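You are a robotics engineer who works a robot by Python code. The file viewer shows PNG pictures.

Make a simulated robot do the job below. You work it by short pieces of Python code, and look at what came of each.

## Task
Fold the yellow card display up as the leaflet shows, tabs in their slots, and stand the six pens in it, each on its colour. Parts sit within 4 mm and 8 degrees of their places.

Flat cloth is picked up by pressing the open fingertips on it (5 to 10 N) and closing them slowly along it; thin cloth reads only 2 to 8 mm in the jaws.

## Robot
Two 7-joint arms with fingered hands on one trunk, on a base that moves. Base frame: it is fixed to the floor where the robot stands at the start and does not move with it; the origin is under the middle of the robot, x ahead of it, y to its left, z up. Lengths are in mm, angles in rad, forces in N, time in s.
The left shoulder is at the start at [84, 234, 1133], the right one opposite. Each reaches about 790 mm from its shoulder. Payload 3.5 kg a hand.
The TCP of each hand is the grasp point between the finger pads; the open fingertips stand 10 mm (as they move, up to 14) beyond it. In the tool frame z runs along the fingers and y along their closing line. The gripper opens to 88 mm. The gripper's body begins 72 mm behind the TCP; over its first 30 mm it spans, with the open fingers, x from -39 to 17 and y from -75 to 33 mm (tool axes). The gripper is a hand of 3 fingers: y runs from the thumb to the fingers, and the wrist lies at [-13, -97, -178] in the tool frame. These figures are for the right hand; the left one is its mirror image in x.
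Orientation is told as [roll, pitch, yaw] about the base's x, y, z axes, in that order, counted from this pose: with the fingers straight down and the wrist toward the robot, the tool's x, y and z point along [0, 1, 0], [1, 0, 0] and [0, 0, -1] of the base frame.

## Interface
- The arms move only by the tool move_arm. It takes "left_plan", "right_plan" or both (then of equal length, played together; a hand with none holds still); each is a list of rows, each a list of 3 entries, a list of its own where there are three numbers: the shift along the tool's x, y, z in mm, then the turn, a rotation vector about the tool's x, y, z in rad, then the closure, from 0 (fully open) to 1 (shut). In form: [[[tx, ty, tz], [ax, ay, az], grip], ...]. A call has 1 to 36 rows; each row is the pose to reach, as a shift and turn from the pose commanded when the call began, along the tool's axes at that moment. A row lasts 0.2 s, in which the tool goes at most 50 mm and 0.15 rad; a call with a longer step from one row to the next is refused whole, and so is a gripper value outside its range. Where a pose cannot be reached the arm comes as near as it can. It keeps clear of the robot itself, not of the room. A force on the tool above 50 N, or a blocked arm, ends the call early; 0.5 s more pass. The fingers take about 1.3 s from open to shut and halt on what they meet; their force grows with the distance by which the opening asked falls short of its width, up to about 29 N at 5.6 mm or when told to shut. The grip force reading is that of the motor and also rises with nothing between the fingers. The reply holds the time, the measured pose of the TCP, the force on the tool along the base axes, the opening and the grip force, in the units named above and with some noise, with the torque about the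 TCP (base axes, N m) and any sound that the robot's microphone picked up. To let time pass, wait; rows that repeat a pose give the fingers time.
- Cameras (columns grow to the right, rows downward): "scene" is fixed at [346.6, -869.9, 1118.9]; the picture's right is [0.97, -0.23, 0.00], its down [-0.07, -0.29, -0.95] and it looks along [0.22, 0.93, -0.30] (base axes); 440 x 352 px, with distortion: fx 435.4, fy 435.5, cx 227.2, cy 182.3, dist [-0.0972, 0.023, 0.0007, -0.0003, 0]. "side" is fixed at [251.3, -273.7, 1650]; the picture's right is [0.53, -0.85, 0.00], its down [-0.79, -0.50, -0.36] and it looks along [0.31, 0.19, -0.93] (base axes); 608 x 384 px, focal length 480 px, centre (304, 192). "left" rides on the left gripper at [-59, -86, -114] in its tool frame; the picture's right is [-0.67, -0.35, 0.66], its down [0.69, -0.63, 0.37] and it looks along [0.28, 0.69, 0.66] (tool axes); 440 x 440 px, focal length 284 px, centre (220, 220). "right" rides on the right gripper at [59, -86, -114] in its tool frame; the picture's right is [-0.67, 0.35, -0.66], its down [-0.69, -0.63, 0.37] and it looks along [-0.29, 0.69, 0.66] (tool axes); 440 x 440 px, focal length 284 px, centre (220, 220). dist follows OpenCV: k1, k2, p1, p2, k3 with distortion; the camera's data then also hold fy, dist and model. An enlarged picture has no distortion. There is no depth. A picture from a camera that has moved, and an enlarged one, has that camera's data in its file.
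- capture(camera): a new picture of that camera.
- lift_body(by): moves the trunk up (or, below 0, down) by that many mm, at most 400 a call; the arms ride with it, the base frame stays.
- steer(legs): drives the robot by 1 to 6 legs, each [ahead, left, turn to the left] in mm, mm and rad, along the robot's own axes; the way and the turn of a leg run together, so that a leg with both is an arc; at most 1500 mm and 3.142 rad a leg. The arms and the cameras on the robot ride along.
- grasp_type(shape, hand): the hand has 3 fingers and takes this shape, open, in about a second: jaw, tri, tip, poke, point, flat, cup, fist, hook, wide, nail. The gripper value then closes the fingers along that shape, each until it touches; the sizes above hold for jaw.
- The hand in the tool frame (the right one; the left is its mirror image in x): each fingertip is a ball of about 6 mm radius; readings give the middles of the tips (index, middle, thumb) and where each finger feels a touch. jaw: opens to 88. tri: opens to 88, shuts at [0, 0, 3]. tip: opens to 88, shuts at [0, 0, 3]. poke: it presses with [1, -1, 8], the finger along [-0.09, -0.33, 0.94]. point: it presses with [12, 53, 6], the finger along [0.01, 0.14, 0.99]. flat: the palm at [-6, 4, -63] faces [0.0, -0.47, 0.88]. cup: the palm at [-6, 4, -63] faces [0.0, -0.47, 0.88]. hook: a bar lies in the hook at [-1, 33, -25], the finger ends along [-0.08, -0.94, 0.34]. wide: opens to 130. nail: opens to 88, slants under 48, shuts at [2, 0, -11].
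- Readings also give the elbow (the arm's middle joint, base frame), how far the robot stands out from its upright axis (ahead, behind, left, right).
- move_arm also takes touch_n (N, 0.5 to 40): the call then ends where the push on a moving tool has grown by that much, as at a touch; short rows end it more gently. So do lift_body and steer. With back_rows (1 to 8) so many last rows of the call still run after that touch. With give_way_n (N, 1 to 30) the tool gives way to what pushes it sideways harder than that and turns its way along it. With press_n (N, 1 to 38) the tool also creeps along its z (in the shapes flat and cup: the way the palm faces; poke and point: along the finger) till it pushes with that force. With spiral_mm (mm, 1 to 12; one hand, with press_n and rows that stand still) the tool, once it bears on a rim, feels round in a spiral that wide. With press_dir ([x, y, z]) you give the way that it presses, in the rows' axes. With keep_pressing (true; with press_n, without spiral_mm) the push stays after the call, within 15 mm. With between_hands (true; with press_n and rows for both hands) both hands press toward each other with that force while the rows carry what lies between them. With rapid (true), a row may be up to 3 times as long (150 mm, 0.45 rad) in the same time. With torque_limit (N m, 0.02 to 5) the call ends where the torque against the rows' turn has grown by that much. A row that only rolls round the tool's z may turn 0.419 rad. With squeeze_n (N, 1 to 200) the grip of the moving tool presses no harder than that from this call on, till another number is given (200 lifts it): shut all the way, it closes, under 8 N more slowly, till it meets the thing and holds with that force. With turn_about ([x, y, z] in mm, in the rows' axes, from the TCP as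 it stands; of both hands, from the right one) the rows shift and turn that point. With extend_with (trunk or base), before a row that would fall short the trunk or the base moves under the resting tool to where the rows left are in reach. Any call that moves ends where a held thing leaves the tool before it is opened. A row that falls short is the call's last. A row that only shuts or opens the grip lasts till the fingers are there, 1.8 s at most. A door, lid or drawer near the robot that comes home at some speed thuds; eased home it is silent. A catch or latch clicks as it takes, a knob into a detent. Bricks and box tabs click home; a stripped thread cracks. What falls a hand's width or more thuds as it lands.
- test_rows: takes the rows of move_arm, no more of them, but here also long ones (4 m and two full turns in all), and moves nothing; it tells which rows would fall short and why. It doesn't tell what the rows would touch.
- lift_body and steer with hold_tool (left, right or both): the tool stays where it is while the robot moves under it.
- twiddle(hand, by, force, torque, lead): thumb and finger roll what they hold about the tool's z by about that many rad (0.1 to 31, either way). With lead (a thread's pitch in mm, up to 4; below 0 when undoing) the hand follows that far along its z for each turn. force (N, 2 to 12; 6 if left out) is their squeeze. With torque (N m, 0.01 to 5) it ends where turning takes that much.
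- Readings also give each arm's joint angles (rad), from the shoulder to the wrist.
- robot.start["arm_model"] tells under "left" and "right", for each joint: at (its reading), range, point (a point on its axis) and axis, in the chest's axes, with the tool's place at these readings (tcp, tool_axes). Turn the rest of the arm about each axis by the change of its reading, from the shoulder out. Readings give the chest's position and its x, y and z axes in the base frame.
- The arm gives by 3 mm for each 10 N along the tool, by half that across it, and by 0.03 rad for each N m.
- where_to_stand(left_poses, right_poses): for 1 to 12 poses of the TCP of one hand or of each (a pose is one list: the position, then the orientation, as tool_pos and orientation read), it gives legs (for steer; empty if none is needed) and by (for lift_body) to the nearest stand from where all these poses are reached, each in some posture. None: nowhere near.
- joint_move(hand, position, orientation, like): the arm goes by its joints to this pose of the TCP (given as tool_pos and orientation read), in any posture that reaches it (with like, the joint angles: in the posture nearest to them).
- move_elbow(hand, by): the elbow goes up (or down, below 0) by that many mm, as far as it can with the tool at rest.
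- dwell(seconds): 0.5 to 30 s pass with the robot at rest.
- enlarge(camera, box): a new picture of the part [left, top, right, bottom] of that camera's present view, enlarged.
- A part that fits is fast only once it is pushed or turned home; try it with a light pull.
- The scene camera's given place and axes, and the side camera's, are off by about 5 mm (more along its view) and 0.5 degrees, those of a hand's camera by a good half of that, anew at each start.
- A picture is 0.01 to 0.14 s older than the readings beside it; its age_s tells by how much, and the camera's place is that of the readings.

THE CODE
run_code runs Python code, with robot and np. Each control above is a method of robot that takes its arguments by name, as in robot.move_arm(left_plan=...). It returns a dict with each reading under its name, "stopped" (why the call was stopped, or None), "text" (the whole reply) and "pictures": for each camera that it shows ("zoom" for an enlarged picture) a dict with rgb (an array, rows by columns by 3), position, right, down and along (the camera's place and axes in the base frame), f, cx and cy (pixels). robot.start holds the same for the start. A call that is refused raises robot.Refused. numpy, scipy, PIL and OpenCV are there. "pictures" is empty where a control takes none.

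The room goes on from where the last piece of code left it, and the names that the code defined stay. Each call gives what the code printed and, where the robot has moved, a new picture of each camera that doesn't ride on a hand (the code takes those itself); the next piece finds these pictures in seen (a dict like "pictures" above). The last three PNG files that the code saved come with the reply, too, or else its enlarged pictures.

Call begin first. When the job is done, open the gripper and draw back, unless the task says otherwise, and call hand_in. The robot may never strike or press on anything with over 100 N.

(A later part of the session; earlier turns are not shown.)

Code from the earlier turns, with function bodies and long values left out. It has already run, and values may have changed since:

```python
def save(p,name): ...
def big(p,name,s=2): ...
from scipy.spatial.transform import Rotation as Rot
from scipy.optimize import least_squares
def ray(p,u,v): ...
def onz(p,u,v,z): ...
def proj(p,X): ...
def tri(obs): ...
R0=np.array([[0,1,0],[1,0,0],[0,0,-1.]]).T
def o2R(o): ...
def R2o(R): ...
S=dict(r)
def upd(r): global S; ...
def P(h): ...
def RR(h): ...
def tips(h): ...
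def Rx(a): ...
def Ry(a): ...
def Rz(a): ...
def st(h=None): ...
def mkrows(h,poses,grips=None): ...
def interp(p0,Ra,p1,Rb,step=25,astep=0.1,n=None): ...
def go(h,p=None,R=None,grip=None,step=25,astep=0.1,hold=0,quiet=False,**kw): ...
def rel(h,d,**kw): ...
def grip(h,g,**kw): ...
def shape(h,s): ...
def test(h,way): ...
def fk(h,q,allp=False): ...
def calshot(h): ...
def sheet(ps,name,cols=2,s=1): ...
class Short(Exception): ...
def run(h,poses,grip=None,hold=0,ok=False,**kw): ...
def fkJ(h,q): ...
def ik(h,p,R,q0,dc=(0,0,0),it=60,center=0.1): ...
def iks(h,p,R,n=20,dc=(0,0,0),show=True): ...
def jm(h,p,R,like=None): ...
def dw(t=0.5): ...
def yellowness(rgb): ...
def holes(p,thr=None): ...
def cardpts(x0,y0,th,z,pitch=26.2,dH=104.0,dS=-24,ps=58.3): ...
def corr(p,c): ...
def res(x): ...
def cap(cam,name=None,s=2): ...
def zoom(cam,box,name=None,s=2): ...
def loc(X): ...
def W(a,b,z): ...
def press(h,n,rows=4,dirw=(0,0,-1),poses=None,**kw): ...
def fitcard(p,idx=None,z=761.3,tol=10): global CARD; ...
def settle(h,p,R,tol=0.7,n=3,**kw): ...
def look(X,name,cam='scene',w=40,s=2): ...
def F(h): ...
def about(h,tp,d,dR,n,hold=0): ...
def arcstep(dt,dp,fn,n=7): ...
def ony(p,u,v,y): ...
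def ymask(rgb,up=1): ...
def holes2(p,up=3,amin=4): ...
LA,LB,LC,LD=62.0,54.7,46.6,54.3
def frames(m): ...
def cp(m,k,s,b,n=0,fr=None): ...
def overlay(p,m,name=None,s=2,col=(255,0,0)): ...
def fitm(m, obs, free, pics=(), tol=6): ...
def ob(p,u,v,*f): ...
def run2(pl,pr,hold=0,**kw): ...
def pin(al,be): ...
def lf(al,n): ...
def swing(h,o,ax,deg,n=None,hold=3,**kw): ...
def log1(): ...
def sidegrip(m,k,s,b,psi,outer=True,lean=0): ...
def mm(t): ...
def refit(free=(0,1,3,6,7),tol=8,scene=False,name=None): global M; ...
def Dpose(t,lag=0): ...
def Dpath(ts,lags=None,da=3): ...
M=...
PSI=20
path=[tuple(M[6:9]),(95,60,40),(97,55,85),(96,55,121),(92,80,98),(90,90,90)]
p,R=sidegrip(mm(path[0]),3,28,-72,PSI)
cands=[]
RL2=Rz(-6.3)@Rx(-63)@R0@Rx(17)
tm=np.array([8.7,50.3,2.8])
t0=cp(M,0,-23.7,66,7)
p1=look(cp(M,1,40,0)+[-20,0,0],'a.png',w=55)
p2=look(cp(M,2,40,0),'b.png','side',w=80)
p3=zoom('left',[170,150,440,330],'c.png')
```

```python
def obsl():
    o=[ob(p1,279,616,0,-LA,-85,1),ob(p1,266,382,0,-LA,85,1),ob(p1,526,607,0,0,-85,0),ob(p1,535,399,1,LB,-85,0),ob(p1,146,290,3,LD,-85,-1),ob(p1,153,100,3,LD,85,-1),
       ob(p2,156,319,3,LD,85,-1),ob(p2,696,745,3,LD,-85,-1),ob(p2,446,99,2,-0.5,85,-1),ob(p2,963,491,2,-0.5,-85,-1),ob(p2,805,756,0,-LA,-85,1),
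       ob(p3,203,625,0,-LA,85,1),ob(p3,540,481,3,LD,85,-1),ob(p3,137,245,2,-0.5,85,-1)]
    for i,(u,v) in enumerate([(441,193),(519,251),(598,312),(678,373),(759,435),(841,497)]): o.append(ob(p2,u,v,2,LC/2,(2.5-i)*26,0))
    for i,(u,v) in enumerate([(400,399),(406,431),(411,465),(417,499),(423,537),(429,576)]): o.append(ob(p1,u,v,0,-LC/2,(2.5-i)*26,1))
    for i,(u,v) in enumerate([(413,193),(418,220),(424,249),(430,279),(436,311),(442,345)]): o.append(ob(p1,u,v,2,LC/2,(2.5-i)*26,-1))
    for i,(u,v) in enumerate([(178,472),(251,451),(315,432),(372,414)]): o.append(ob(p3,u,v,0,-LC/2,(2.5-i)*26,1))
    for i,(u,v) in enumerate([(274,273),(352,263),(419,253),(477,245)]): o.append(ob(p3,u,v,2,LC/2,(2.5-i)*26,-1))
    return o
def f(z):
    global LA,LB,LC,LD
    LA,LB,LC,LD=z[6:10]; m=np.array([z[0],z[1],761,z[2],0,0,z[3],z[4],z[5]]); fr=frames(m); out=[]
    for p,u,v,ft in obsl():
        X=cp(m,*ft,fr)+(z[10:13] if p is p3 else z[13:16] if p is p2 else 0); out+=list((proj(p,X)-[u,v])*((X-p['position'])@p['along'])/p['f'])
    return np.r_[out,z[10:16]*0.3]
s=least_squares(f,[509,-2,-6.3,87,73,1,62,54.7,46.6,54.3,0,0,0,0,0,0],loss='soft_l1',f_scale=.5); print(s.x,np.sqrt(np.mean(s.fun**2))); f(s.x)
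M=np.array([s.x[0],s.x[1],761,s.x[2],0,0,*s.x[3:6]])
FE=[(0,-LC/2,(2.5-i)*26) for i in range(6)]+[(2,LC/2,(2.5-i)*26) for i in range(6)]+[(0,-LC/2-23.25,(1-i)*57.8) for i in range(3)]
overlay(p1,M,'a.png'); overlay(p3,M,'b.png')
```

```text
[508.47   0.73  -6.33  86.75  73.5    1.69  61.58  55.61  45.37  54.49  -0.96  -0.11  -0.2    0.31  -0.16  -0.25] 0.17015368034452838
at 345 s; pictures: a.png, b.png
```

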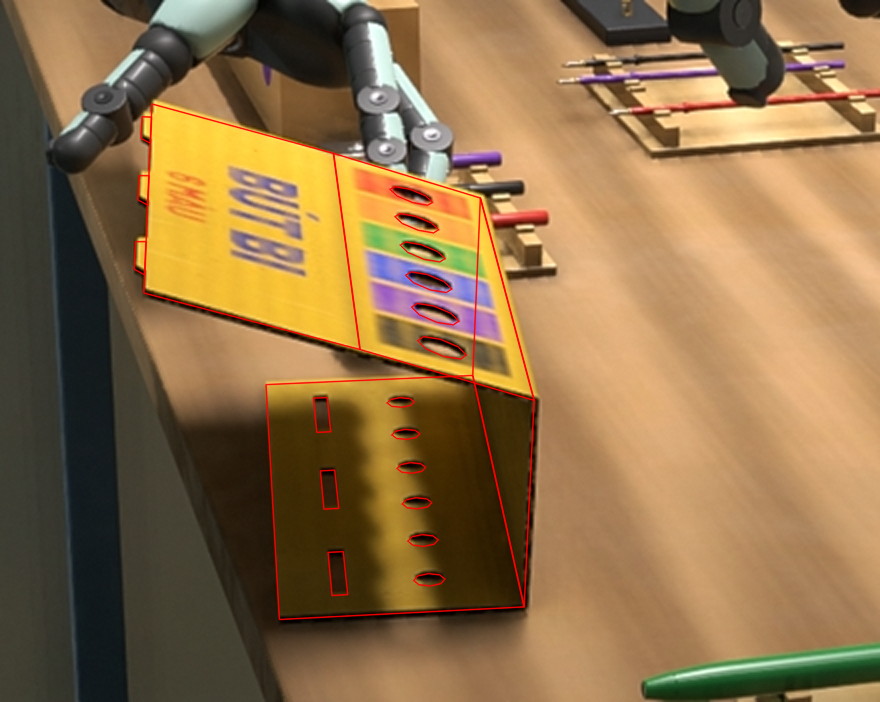

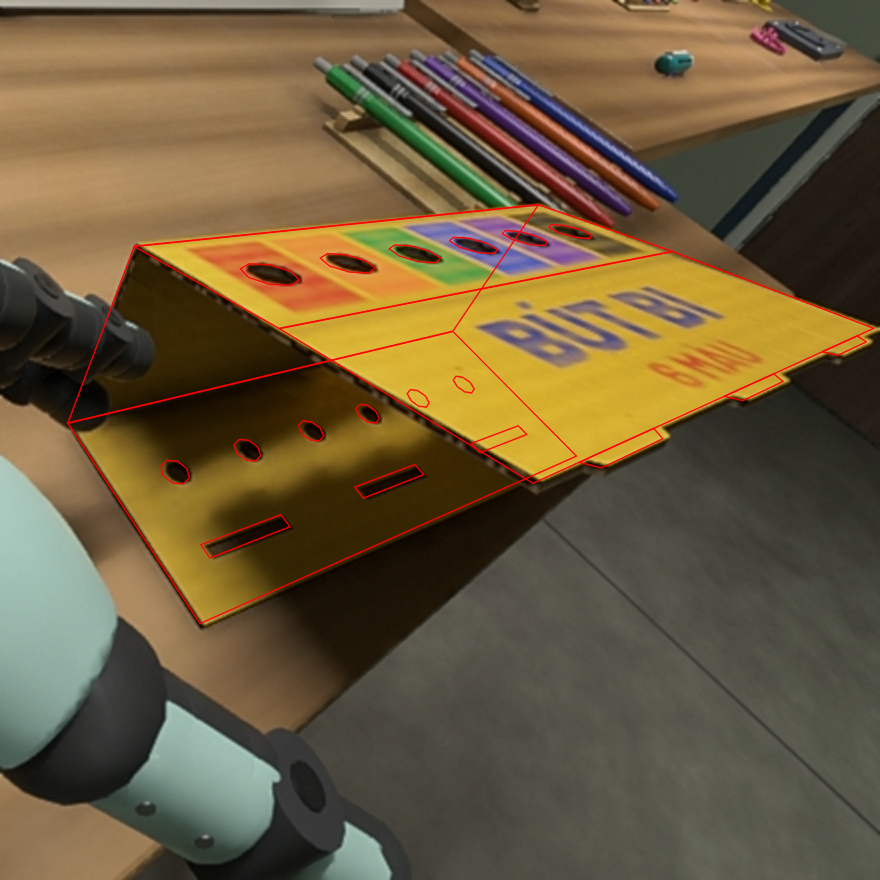

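```python
t0=cp(M,0,-22,65,7)
go('left',t0+[2,22,15]-RL2@tm,RL2,step=6,quiet=True)
settle('left',t0+[0,0,4]-RL2@tm,RL2,step=4); print(tips('left')[1],t0)
press('left',6,8); press('left',18,10,keep_pressing=True); print(tips('left'))
# right: hand-shake pose, then roll back
def sg(t,off=0,dw_=(0,0,0)):
    p,R=sidegrip(mm(t),3,28,-72,PSI); return p-R[:,2]*off+np.array(dw_),R
pA,RA=sg((90,90,60)); pB,RB=sg((90,90,20)); pC,RC=sg(M[6:9],70)
print(pC)
test('right',[([470,-160,930],RA),([460,-150,900],RB),(pC+[0,0,40],RC),(pC,RC),sg(M[6:9])])
```

```text
left [446.5  86.7 786.1] rpy [-64.1   7.8 -21.5] F [-0.06, -0.19, 0.03] w 88.1 gf 0.1
[492.42  70.14 769.48] [493.77  67.76 768.  ]
left [448.1  87.1 782.4] rpy [-64.    7.2 -21.5] F [-0.41, -0.03, 3.33] w 88.1 gf 0.1
   ! ['left_touch: [-, [12.7, 52.8, 5.8], -]']
left [449.4  86.9 780.7] rpy [-64.    5.7 -21.4] F [-2.19, 2.7, 15.91] w 87.7 gf 0.0
   ! ['left_still pressing with: 18', 'left_touch: [-, [11.8, 52.9, 5.3], -]']
[[494.81  64.61 779.28]
 [494.6   70.51 766.97]
 [402.15 104.76 785.14]]
[ 450.13 -131.42  833.11]
every row is in reach
right fingertips at the last pose, as now bent (base frame): [[433.0, -59.0, 822.0], [420.0, -62.0, 826.0], [441.0, -62.0, 860.0]]
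at 355 s; pictures: scene, side
```

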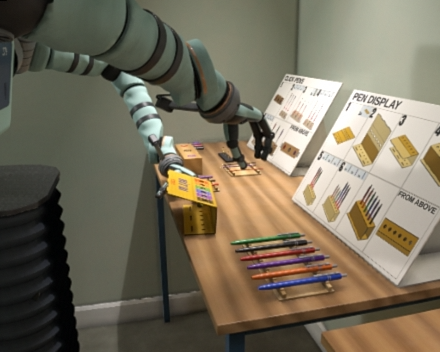

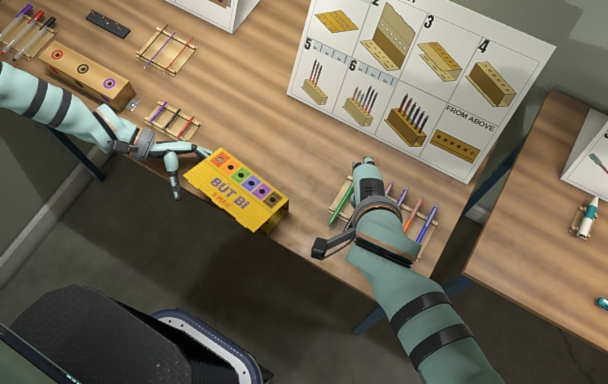

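```python
grip('right',0.6)
go('right',[470,-160,930],RA,quiet=True); go('right',[460,-150,900],RB,quiet=True); go('right',pC+[0,0,40],RC,quiet=True); go('right',pC,RC,step=10,hold=2)
print(S['right_joint angles'],S['right_elbow'])
p3=cap('right'); overlay(p3,M,'a.png')
way=[sg(M[6:9])]+[sg(t) for t in [(91,67,20),(95,60,40),(96,57,62),(97,55,85),(96,55,103),(96,55,121),(92,80,98),(90,90,90)]]
test('right',way)
```

```text
right [ 539.7 -198.7  941. ] rpy [ -0.1 -15.1  30. ] F [0.13, 0.08, 0.04] w 35.0 gf 0.2
   ! ['left_still pressing with: 18', 'left_touch: [-, [13.5, 54.6, 4.7], -]']
right [ 448.9 -131.2  832.5] rpy [-110.    71.9  173.6] F [0.15, -0.28, -0.25] w 35.0 gf 0.1
   ! ['left_still pressing with: 18', 'left_touch: [-, [11.6, 54.4, 5.4], -]']
[0.883, 0.962, -0.96, 1.426, 2.744, -1.548, 2.217] [263.8, -443.7, 996.0]
every row is in reach
right fingertips at the last pose, as now bent (base frame): [[481.0, -65.0, 793.0], [479.0, -69.0, 780.0], [433.0, -62.0, 789.0]]
at 365 s; pictures: scene, side, a.png
```

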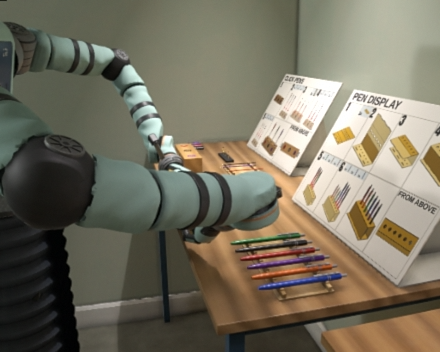

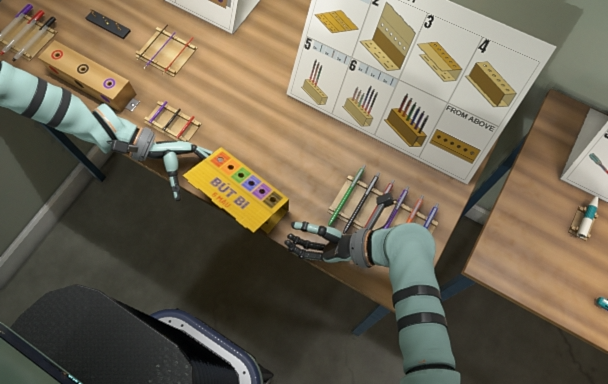

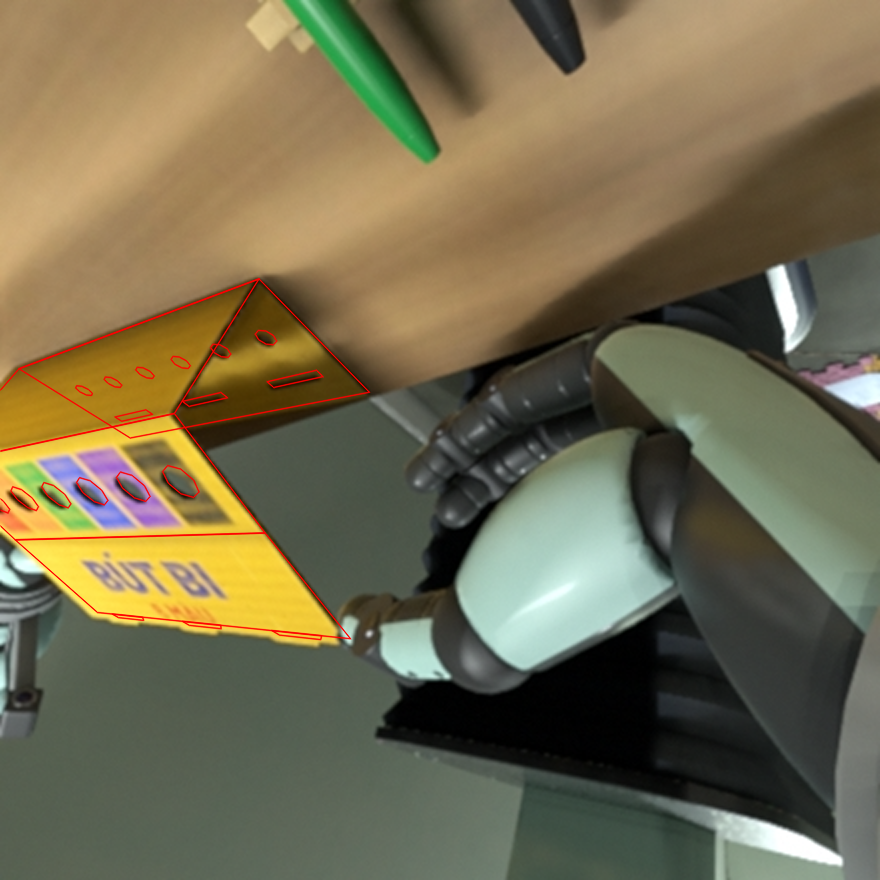

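```python
p,R=sg(M[6:9]); go('right',p-R[:,2]*20,R,step=8,quiet=True); settle('right',p,R,step=4)
grip('right',0.85); grip('right',1.0,squeeze_n=27,); dw(); st('right')
o,Rd=frames(M)[3]; print(Rd.T@(tips('right').T-o[:,None]))
p3=cap('right'); overlay(p3,M,'a.png'); p2=look(cp(M,2,40,0),None,'side',w=80); overlay(p2,M,'b.png')
```

```text
right [436.  -62.9 840.4] rpy [-110.2   71.9  173.3] F [0.13, -0.03, 0.3] w 35.0 gf 0.1
   ! ['left_still pressing with: 18', 'left_touch: [-, [11.3, 53.9, 4.7], -]']
right [436.  -62.9 840.4] rpy [-110.2   71.9  173.3] F [-0.06, -0.08, 0.02] w 14.2 gf 0.0
   ! ['left_still pressing with: 18', 'left_touch: [-, [12.2, 54.0, 4.6], -]']
right [435.2 -61.7 841.3] rpy [-110.1   71.8  173.3] F [0.04, 0.03, -0.3] w 0.0 gf 26.9
   ! ['left_still pressing with: 18', 'left_touch: [-, [12.3, 54.1, 5.5], -]', 'right_touch: [[5.8, 1.3, 3.0], [-10.0, 0.6, 3.3], [0.0, -2.0, 2.2]]']
right [435.5 -61.5 841.4] rpy [-110.    71.8  173.4] F [0.08, 1.33, 0.24] w 0.0 gf 26.9
   ! ['left_still pressing with: 18', 'left_touch: [-, [11.7, 53.3, 5.9], -]', 'right_touch: [[4.6, 1.2, 2.9], [-11.1, -0.1, 2.7], [0.3, -1.8, 2.2]]']
[[ 24.04  40.57  28.9 ]
 [-64.94 -71.29 -67.65]
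 [  1.91   3.2   -5.79]]
at 375 s; pictures: scene, side, a.png, b.png
```

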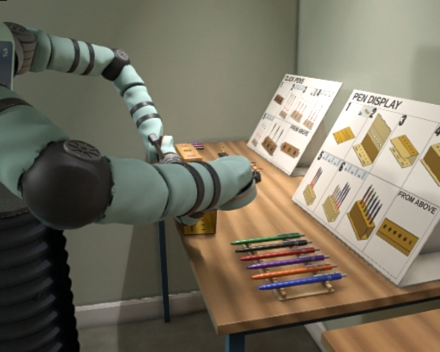

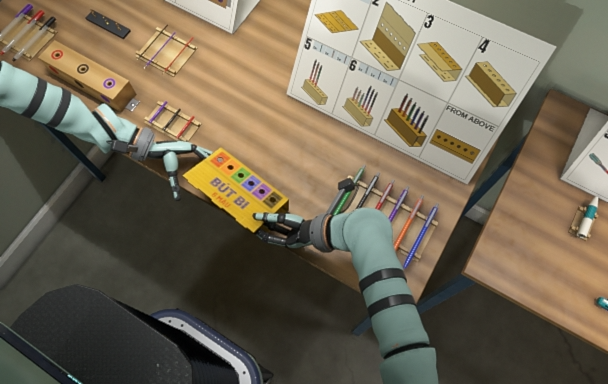

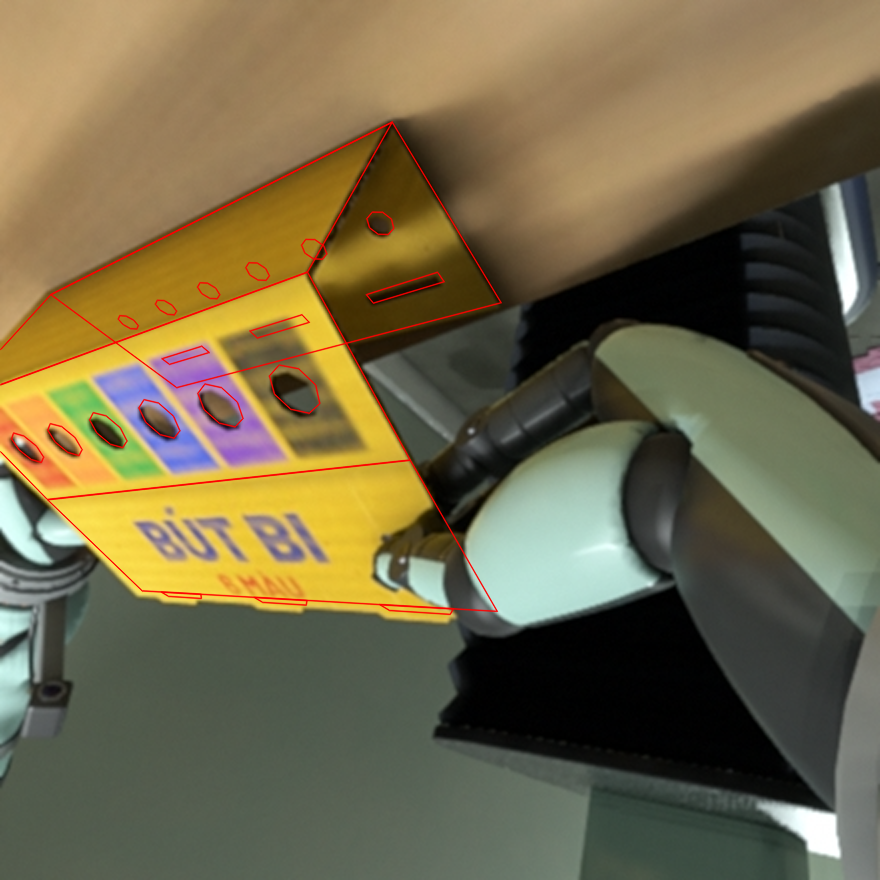

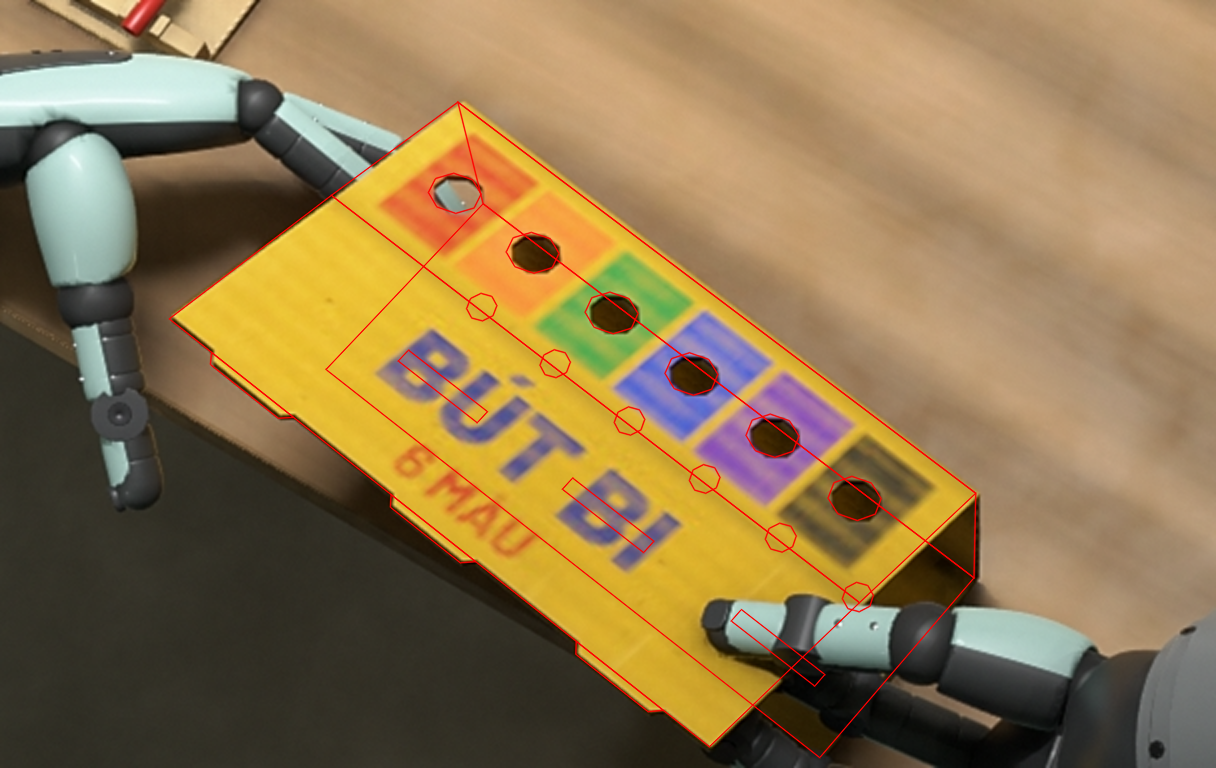

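```python
o,Rd=frames(M)[3]; gp=Rd.T@(P('right')-o); Rg=Rd.T@RR('right'); print(gp)
T=[tuple(M[6:9])]
def fold(ts,lags=None,hold=3,da=3,**kw):
    r=run('right',Dpath(ts,lags,da),hold=hold,**kw); st(); print('Tq',S['right_wrist_torque']); M[6:9]=ts[-1]; return r
def show():
    global p2,p3,p4
    p3=cap('right'); overlay(p3,M,'a.png'); p4=zoom('left',[150,130,440,380]); overlay(p4,M,'b.png')
fold([tuple(M[6:9]),(91,66,22),(95,60,45)]); show()
```

```text
[ 27.79 -69.9   -0.99]
left [447.3  86.1 781.7] rpy [-64.2   5.8 -21.7] F [-4.04, 0.18, 18.48] w 88.0 gf 0.0
right [427.9 -63.6 826. ] rpy [70.  70.1 -6.7] F [-0.41, 0.57, 0.47] w 0.0 gf 26.6
   ! ['left_still pressing with: 18', 'left_touch: [-, [13.7, 54.6, 4.3], -]', 'right_touch: [[6.0, 4.1, 2.4], [-9.7, -1.8, 2.0], [0.2, -0.9, 2.3]]']
Tq [-0.03, 0.09, -0.02]
at 379 s; pictures: scene, side, a.png, b.png
```

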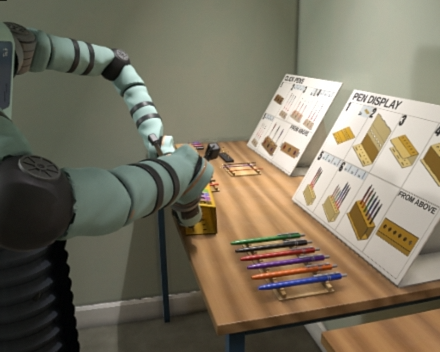

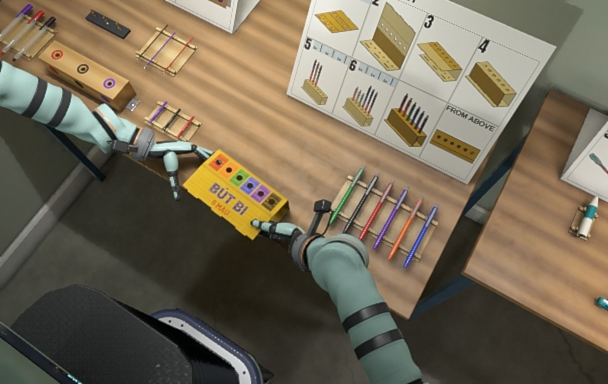

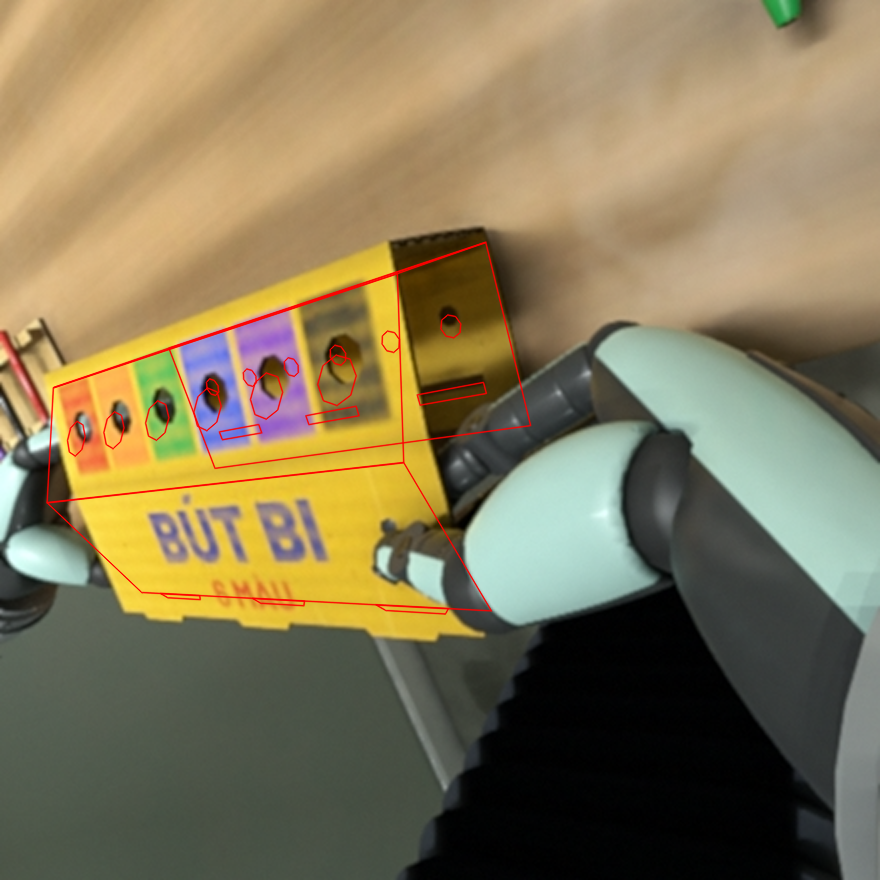

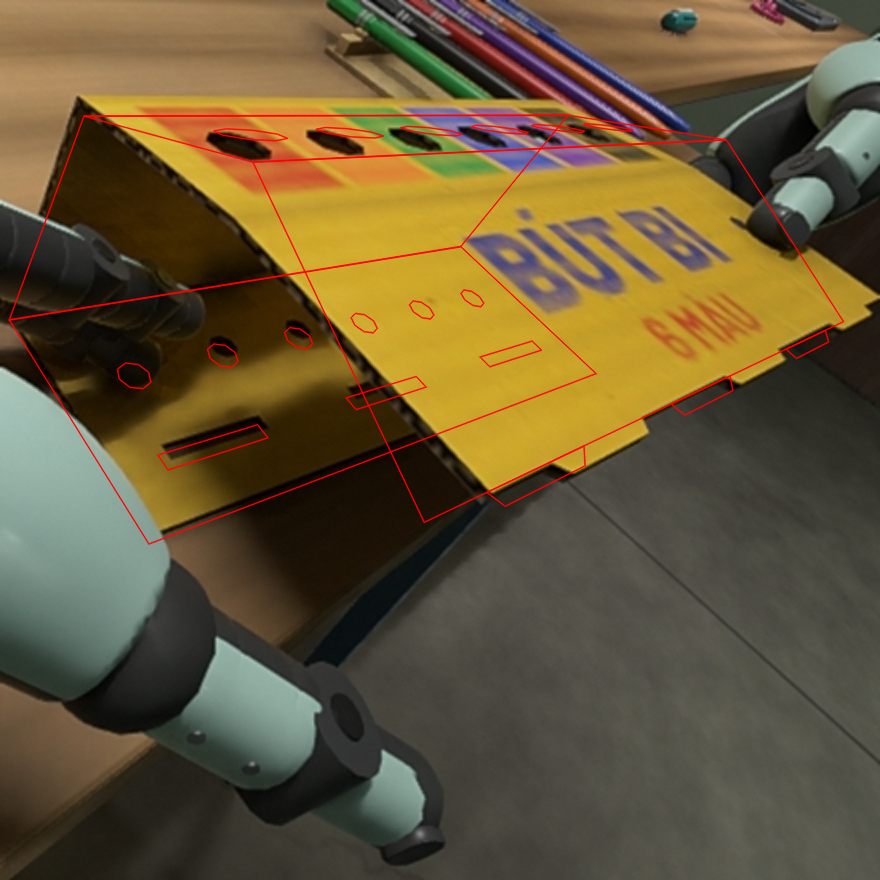

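```python
def fitm2(m,obs,free,sig=1.5):
    m=np.array(m,float); ids=[]
    for o in obs:
        if not any(o[0] is q for q in ids): ids.append(o[0])
    ix=[[o[0] is q for q in ids].index(True) for o in obs]; nf=len(free)
    sg_=np.array([[0.4 if np.linalg.norm(q['position']-m[:3])>600 else sig]*3 for q in ids]).ravel()
    def f(z):
        mm_=m.copy(); mm_[free]=z[:nf]; fr=frames(mm_); off=z[nf:].reshape(-1,3); out=[]
        for (p,u,v,ft),i in zip(obs,ix):
            X=cp(mm_,*ft,fr)+off[i]; out+=list((proj(p,X)-[u,v])*((X-p['position'])@p['along'])/p['f'])
        return np.r_[out,z[nf:]/sg_*0.3,(z[:nf]-m[free])*0.01]
    s=least_squares(f,np.r_[m[free],np.zeros(3*len(ids))],loss='soft_l1',f_scale=0.7); m[free]=s.x[:nf]
    print('fit',m,'rms %.2f'%np.sqrt(np.mean(s.fun[:2*len(obs)]**2)),'off',s.x[nf:]); return m
H=lambda i:(2,LC/2,(3.5-i)*26,-0.5)
h_=lambda i:(0,-LC/2,(3.5-i)*26,0.7)
M=fitm2(M,[ob(p4,80,97,2,-.5,85,-1),ob(p4,489,490,3,LD,85,-1),ob(p4,239,145,*H(1)),ob(p4,335,141,*H(2)),ob(p4,415,139,*H(3)),ob(p4,222,348,*h_(2)),ob(p4,297,331,*h_(3)),ob(p4,214,436,0,-46,57.8,1),
 ob(p3,389,241,2,-.5,-85,-1),ob(p3,484,228,0,0,-85,-1),ob(p3,448,317,*h_(6)),ob(p3,343,353,*H(6)),ob(p3,273,375,*H(5)),ob(p3,211,393,*H(4)),ob(p3,124,611,3,LD,85,-1)],[0,1,3,6,7,8])
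o,Rd=frames(M)[3]; print(Rd.T@(P('right')-o), np.degrees(Rot.from_matrix(Rd.T@RR('right')@Rg.T).as_rotvec()))
```

```text
fit [511.11  -0.31 761.    -5.56   0.     0.    92.37  74.95  13.62] rms 0.36 off [-0.33  0.13 -0.11  0.34 -0.13  0.75]
[ 30.12 -71.06   0.02] [  0.35 -19.08   0.83]
at 379 s; pictures: none, as the robot has not moved
```

```python
gp=np.array([30,-71,0.])
fold([tuple(M[6:9]),(74,94,32),(74,92,50)],[-19,-26,-27]); show()
```

```text
left [448.6  85.4 781.7] rpy [-64.1   5.8 -21.5] F [-1.1, 0.85, 17.77] w 87.6 gf 0.0
right [451.9 -66.5 806.7] rpy [70.5 26.9 -5.4] F [-0.62, -2.08, -0.04] w 0.0 gf 27.2
   ! ['left_still pressing with: 18', 'left_touch: [-, [13.0, 55.1, 4.0], -]', 'right_touch: [[4.4, 3.5, 3.1], [-10.6, -1.4, 1.2], [-1.4, -2.0, 2.0]]']
Tq [-0.04, 0.15, -0.01]
at 383 s; pictures: scene, side, a.png, b.png
```

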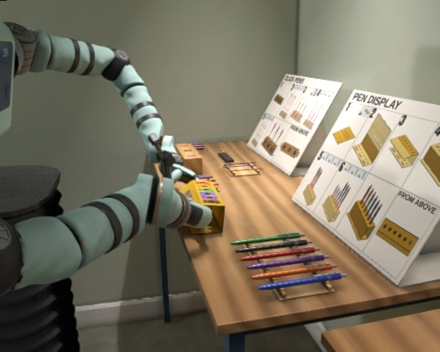

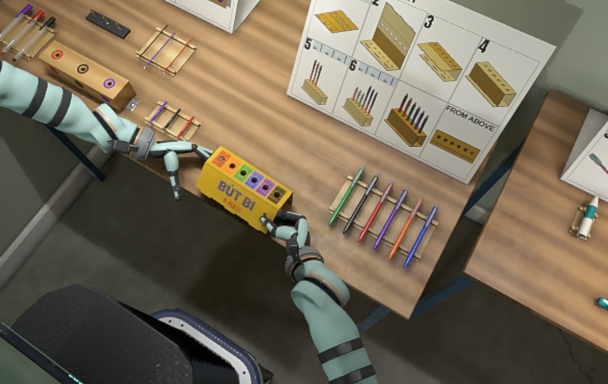

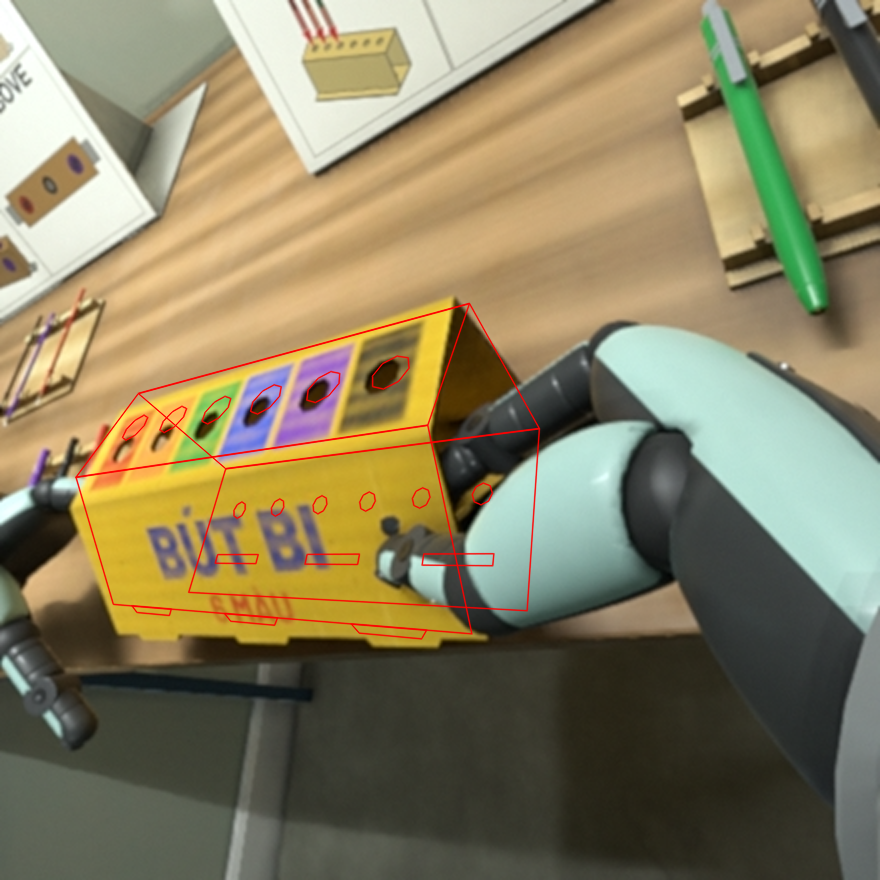

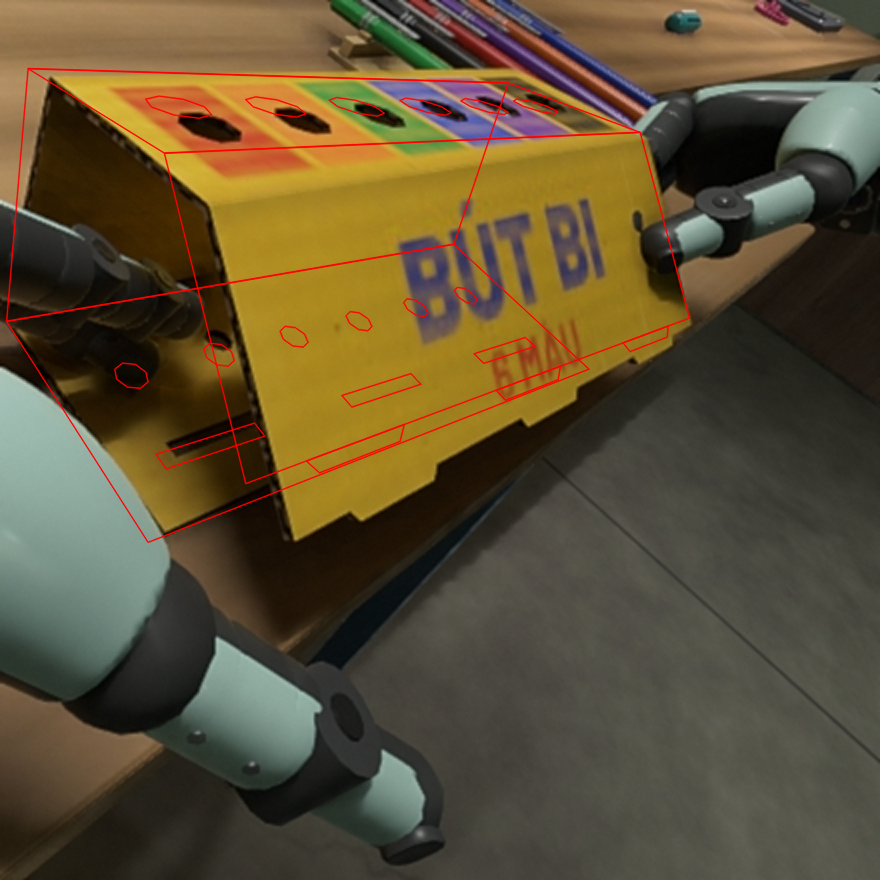

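```python
p1=look(cp(M,1,30,-60),'c.png',w=45)
M=fitm2(M,[ob(p4,50,78,2,-.5,85,-1),ob(p4,211,205,2,LC,85,-1),ob(p4,294,540,3,LD,85,-1),ob(p4,210,127,*H(1)),ob(p4,302,120,*H(2)),ob(p4,376,114,*H(3)),ob(p4,166,448,0,-44,71.7,1),ob(p4,163,532,0,-LA,85,1),
 ob(p3,455,297,2,-.5,-85,-1),ob(p3,430,428,2,LC,-85,-1),ob(p3,383,374,*H(6)),ob(p3,316,394,*H(5)),ob(p3,257,411,*H(4)),ob(p3,119,633,3,LD,85,-1),ob(p3,486,637,3,LD,-85,-1)],[0,1,2,3,5,6,7,8])
def gripstate():
    o,Rd=frames(M)[3]; g=Rd.T@(P('right')-o); print(g, np.degrees(Rot.from_matrix(Rd.T@RR('right')@Rg.T).as_rotvec())); return g
gripstate(); overlay(p1,M,'c.png')
```

```text
fit [515.87   0.55 762.66  -2.04   0.    -0.53  84.85  87.13  46.96] rms 0.39 off [-0.2   0.06  0.63  0.21 -0.06 -0.63]
[ 28.32 -69.69   0.67] [  2.38 -24.21   2.79]
at 383 s; pictures: c.png
```

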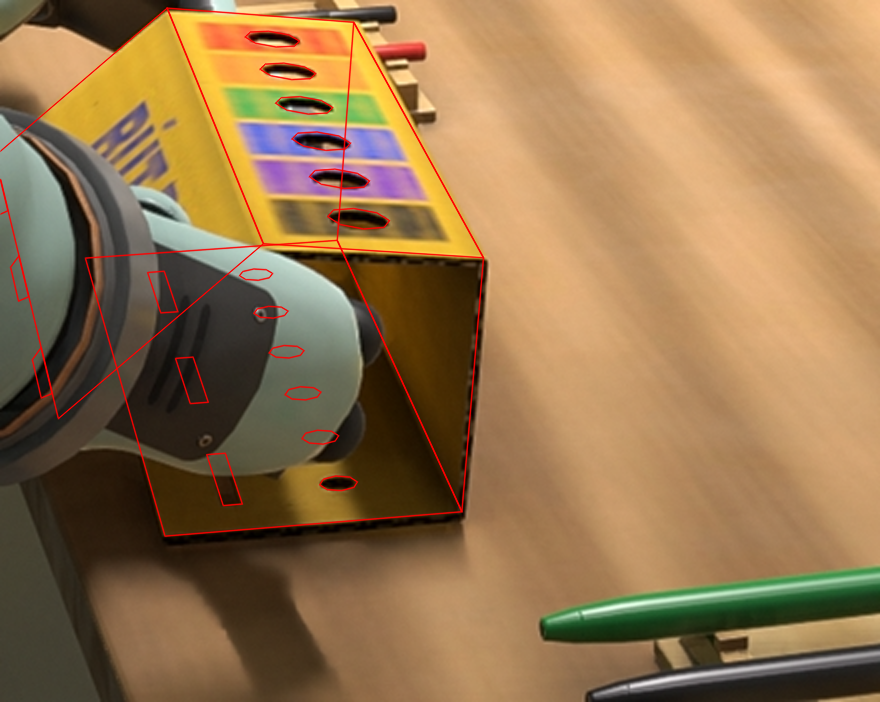

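```python
M[2]=761; M[5]=0; M[0]=515.6; M[6:9]=[85,86,47]
gp=np.array([28.5,-70,0.5])
ts=[tuple(M[6:9]),(85,85,65),(87,78,90),(91,68,108),(95,60,122)]; lags=[-24,-25,-25,-24,-24]
print(robot.test_rows(right_plan=mkrows('right',Dpath(ts,lags,6)))['text'])
fold(ts[:3],lags[:3]); show(); p1=look(cp(M,1,30,-60),None,w=45); overlay(p1,M,'c.png'); print(S['right_joint angles'])
```

```text
every row is in reach
right fingertips at the last pose, as now bent (base frame): [[475.0, -61.0, 815.0], [478.0, -69.0, 800.0], [468.0, -66.0, 805.0]]
left [449.1  85.7 781.8] rpy [-64.2   5.8 -21.5] F [0.48, -0.15, 17.58] w 88.2 gf 0.1
right [466.  -66.2 800.3] rpy [70.4 -9.6 -2. ] F [1.01, 1.08, 0.3] w 0.0 gf 26.9
   ! ['left_still pressing with: 18', 'left_touch: [-, [11.9, 55.0, 4.7], -]', 'right_touch: [[5.8, 0.5, 2.8], [-9.3, -0.5, 4.5], [-3.3, -1.8, 1.8]]']
Tq [0.03, 0.09, -0.11]
[0.377, 0.777, -0.756, 1.833, 0.691, -0.021, 1.234]
at 387 s; pictures: scene, side, a.png, b.png, c.png
```

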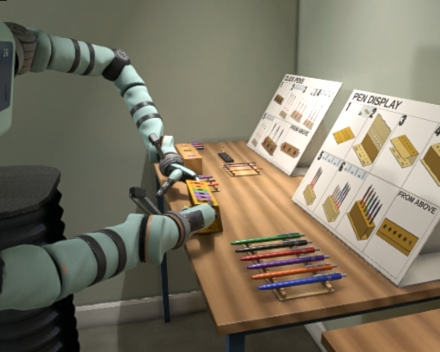

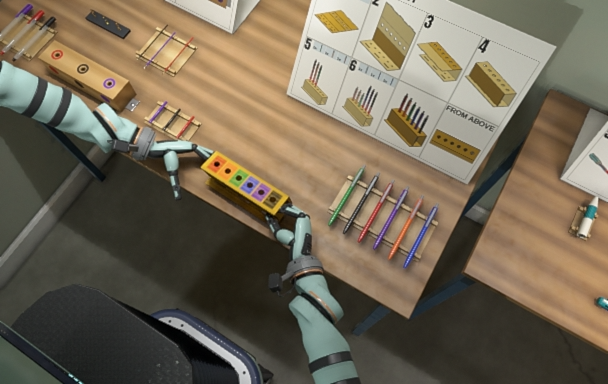

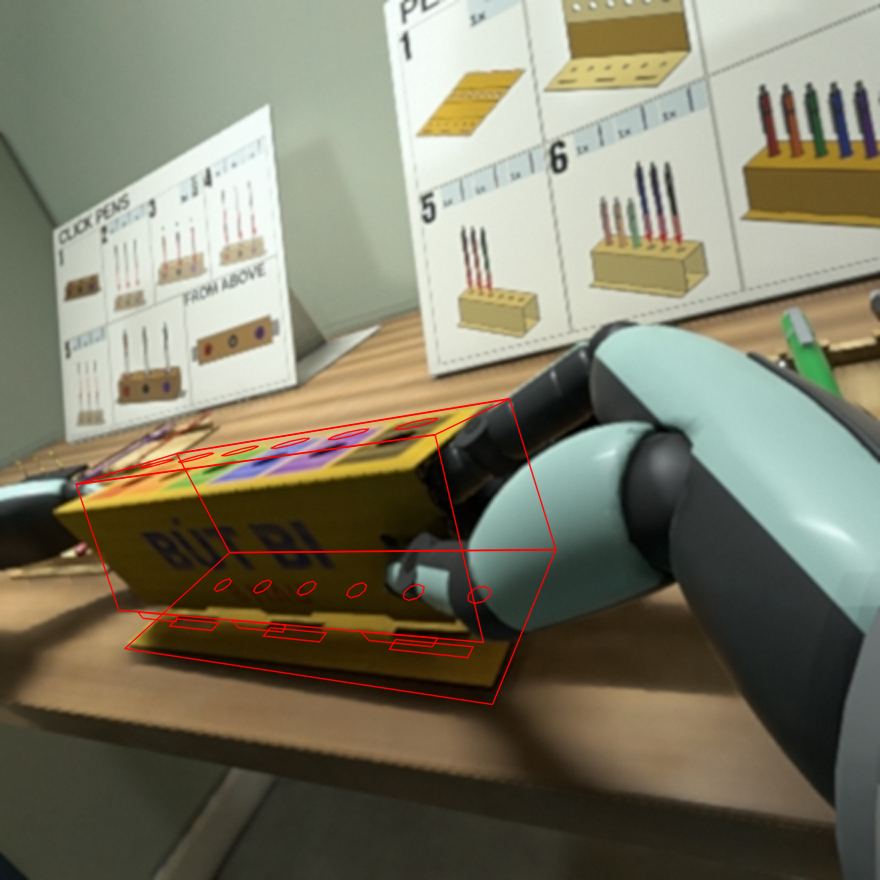

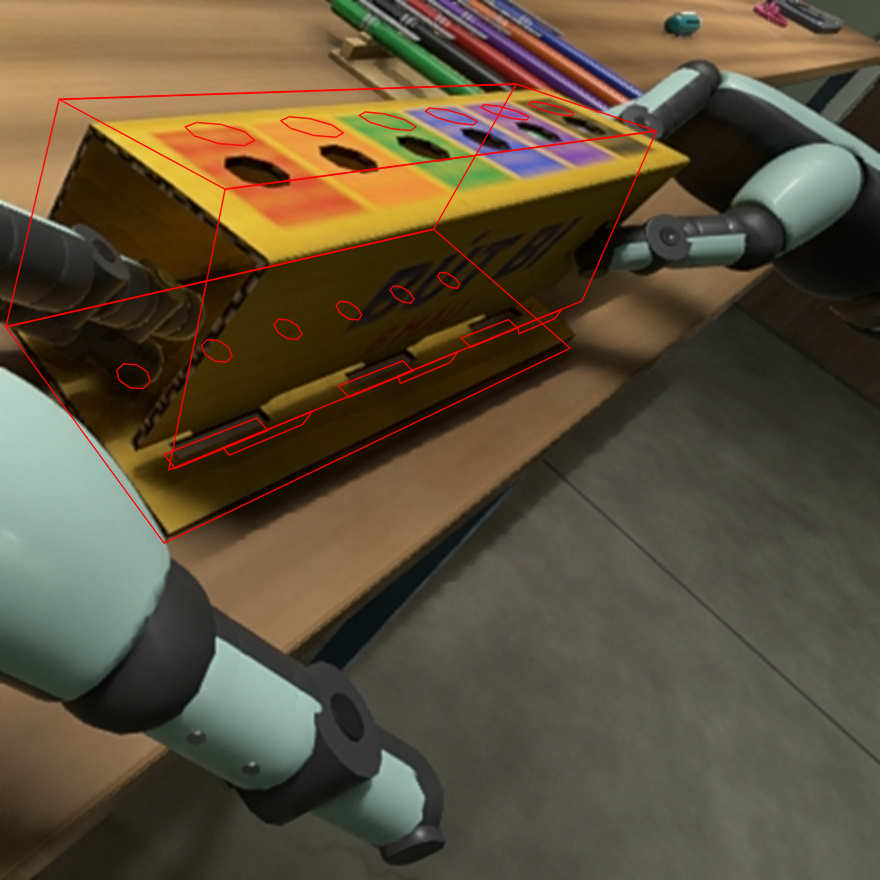

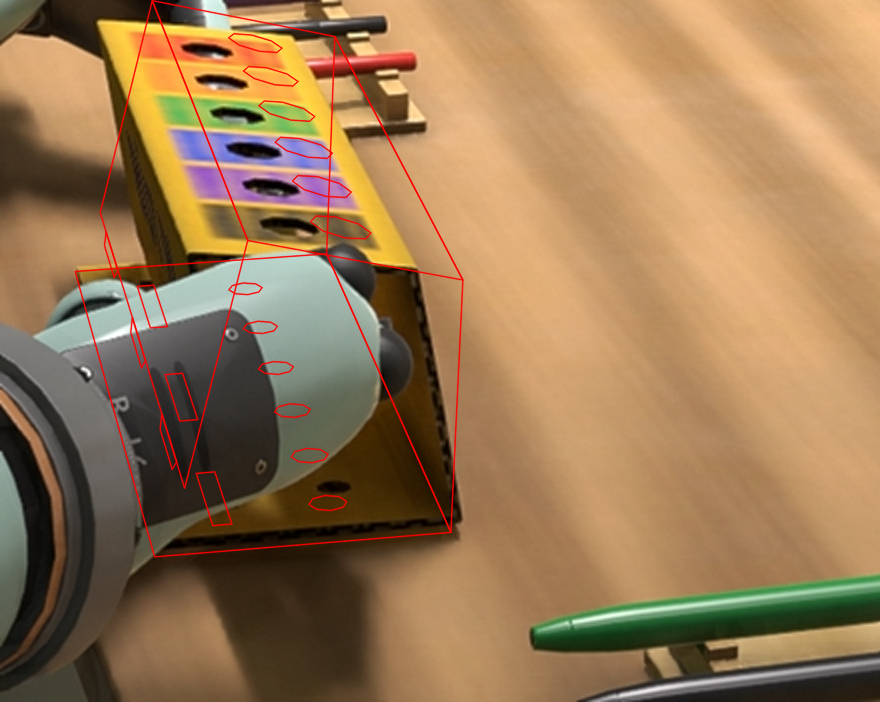

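```python
M=fitm2(M,[ob(p4,92,125,2,-.5,85,-1),ob(p4,269,265,2,LC+.5,85,-1),ob(p4,137,446,3,LD,85,0),ob(p4,256,171,*H(1)),ob(p4,349,158,*H(2)),ob(p4,424,148,*H(3)),ob(p4,167,533,0,-LA,85,1),ob(p4,690,159,2,LC+.5,-85,-1),ob(p4,574,337,0,-LA,-85,1),
 ob(p3,415,469,2,LC+.5,-85,-1),ob(p3,54,510,2,LC+.5,85,-1),ob(p3,493,686,0,-LA,-85,1),ob(p3,130,646,0,-LA,85,1),
 ob(p1,100,20,2,LC+.5,85,-1),ob(p1,188,251,2,LC+.5,-85,-1),ob(p1,417,269,2,-.5,-85,-1),ob(p1,461,521,0,0.5,-85,0),ob(p1,290,226,*H(6)),ob(p1,206,50,*H(1)),ob(p1,333,487,*h_(6))],[0,1,2,3,4,5,6,7,8])
g=gripstate(); overlay(p4,M,'a.png'); print(cp(M,3,LD+2.7,0)-M[:3], cp(M,0,-46,0)-M[:3])
```

```text
fit [516.91   0.24 763.17  -1.78   1.42  -0.74  98.02  72.2  106.76] rms 0.44 off [-0.01 -0.51  0.7   1.28  0.83 -0.83 -0.08 -0.02  0.01]
[ 25.68 -68.46   1.45] [ 0.43 -1.31  0.84]
[-45.63   1.48   4.87] [-45.96   1.41  -1.14]
at 387 s; pictures: a.png
```

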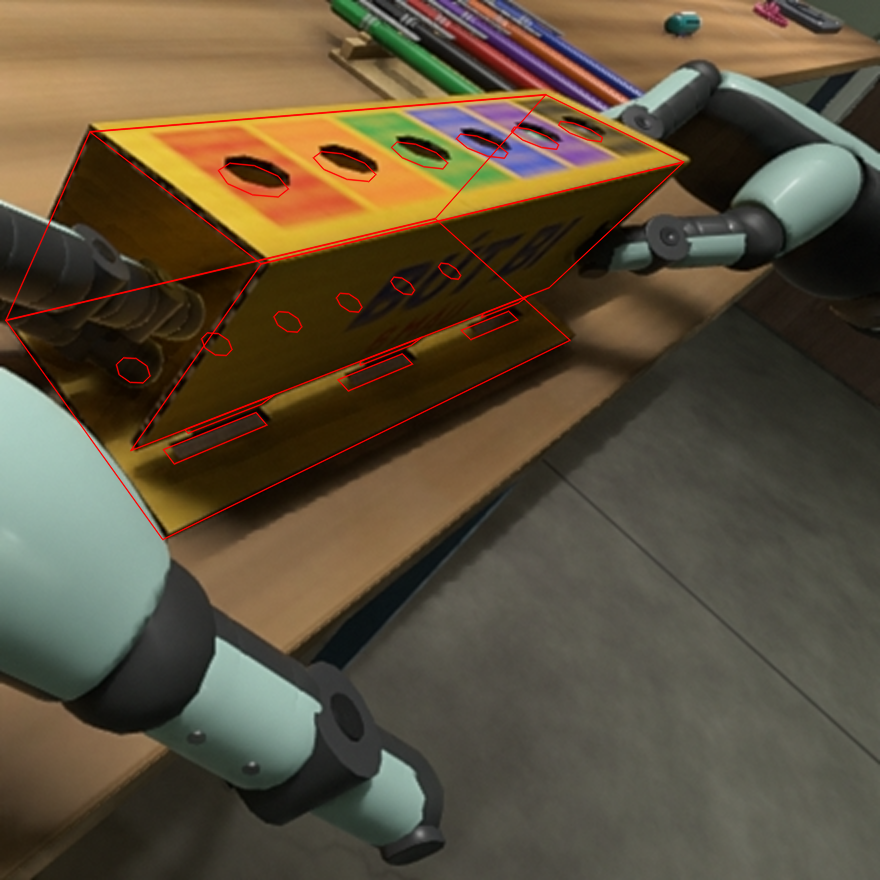

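```python
M[6]+=M[4]; M[2]=761; M[4]=0; M[5]=0; M[0]=516.6
gp=np.array([25.8,-68.5,1.2])
fold([tuple(M[6:9]),(91,83,96.5)],[-1.5,-1.5],da=1.5); dw()
def show2():
    global p1,p3,p4
    p4=zoom('left',[150,150,360,340]); overlay(p4,M,'a.png'); p3=zoom('right',[30,190,290,370]); overlay(p3,M,'b.png'); p1=look(cp(M,1,30,-60),None,w=45); overlay(p1,M,'c.png')
show2()
```

```text
left [449.1  85.5 781.6] rpy [-64.1   5.7 -21.5] F [0.72, -0.37, 17.13] w 88.1 gf 0.1
right [470.  -68.1 797.2] rpy [70.2 -2.3 -1.6] F [0.15, 1.52, 0.09] w 0.0 gf 27.1
   ! ['left_still pressing with: 18', 'left_touch: [-, [12.8, 53.6, 4.7], -]', 'right_touch: [[3.7, -0.9, 2.2], [-9.9, 1.1, 2.8], [-2.7, -3.2, 1.9]]']
Tq [0.0, 0.04, -0.03]
at 390 s; pictures: scene, side, a.png, b.png, c.png
```

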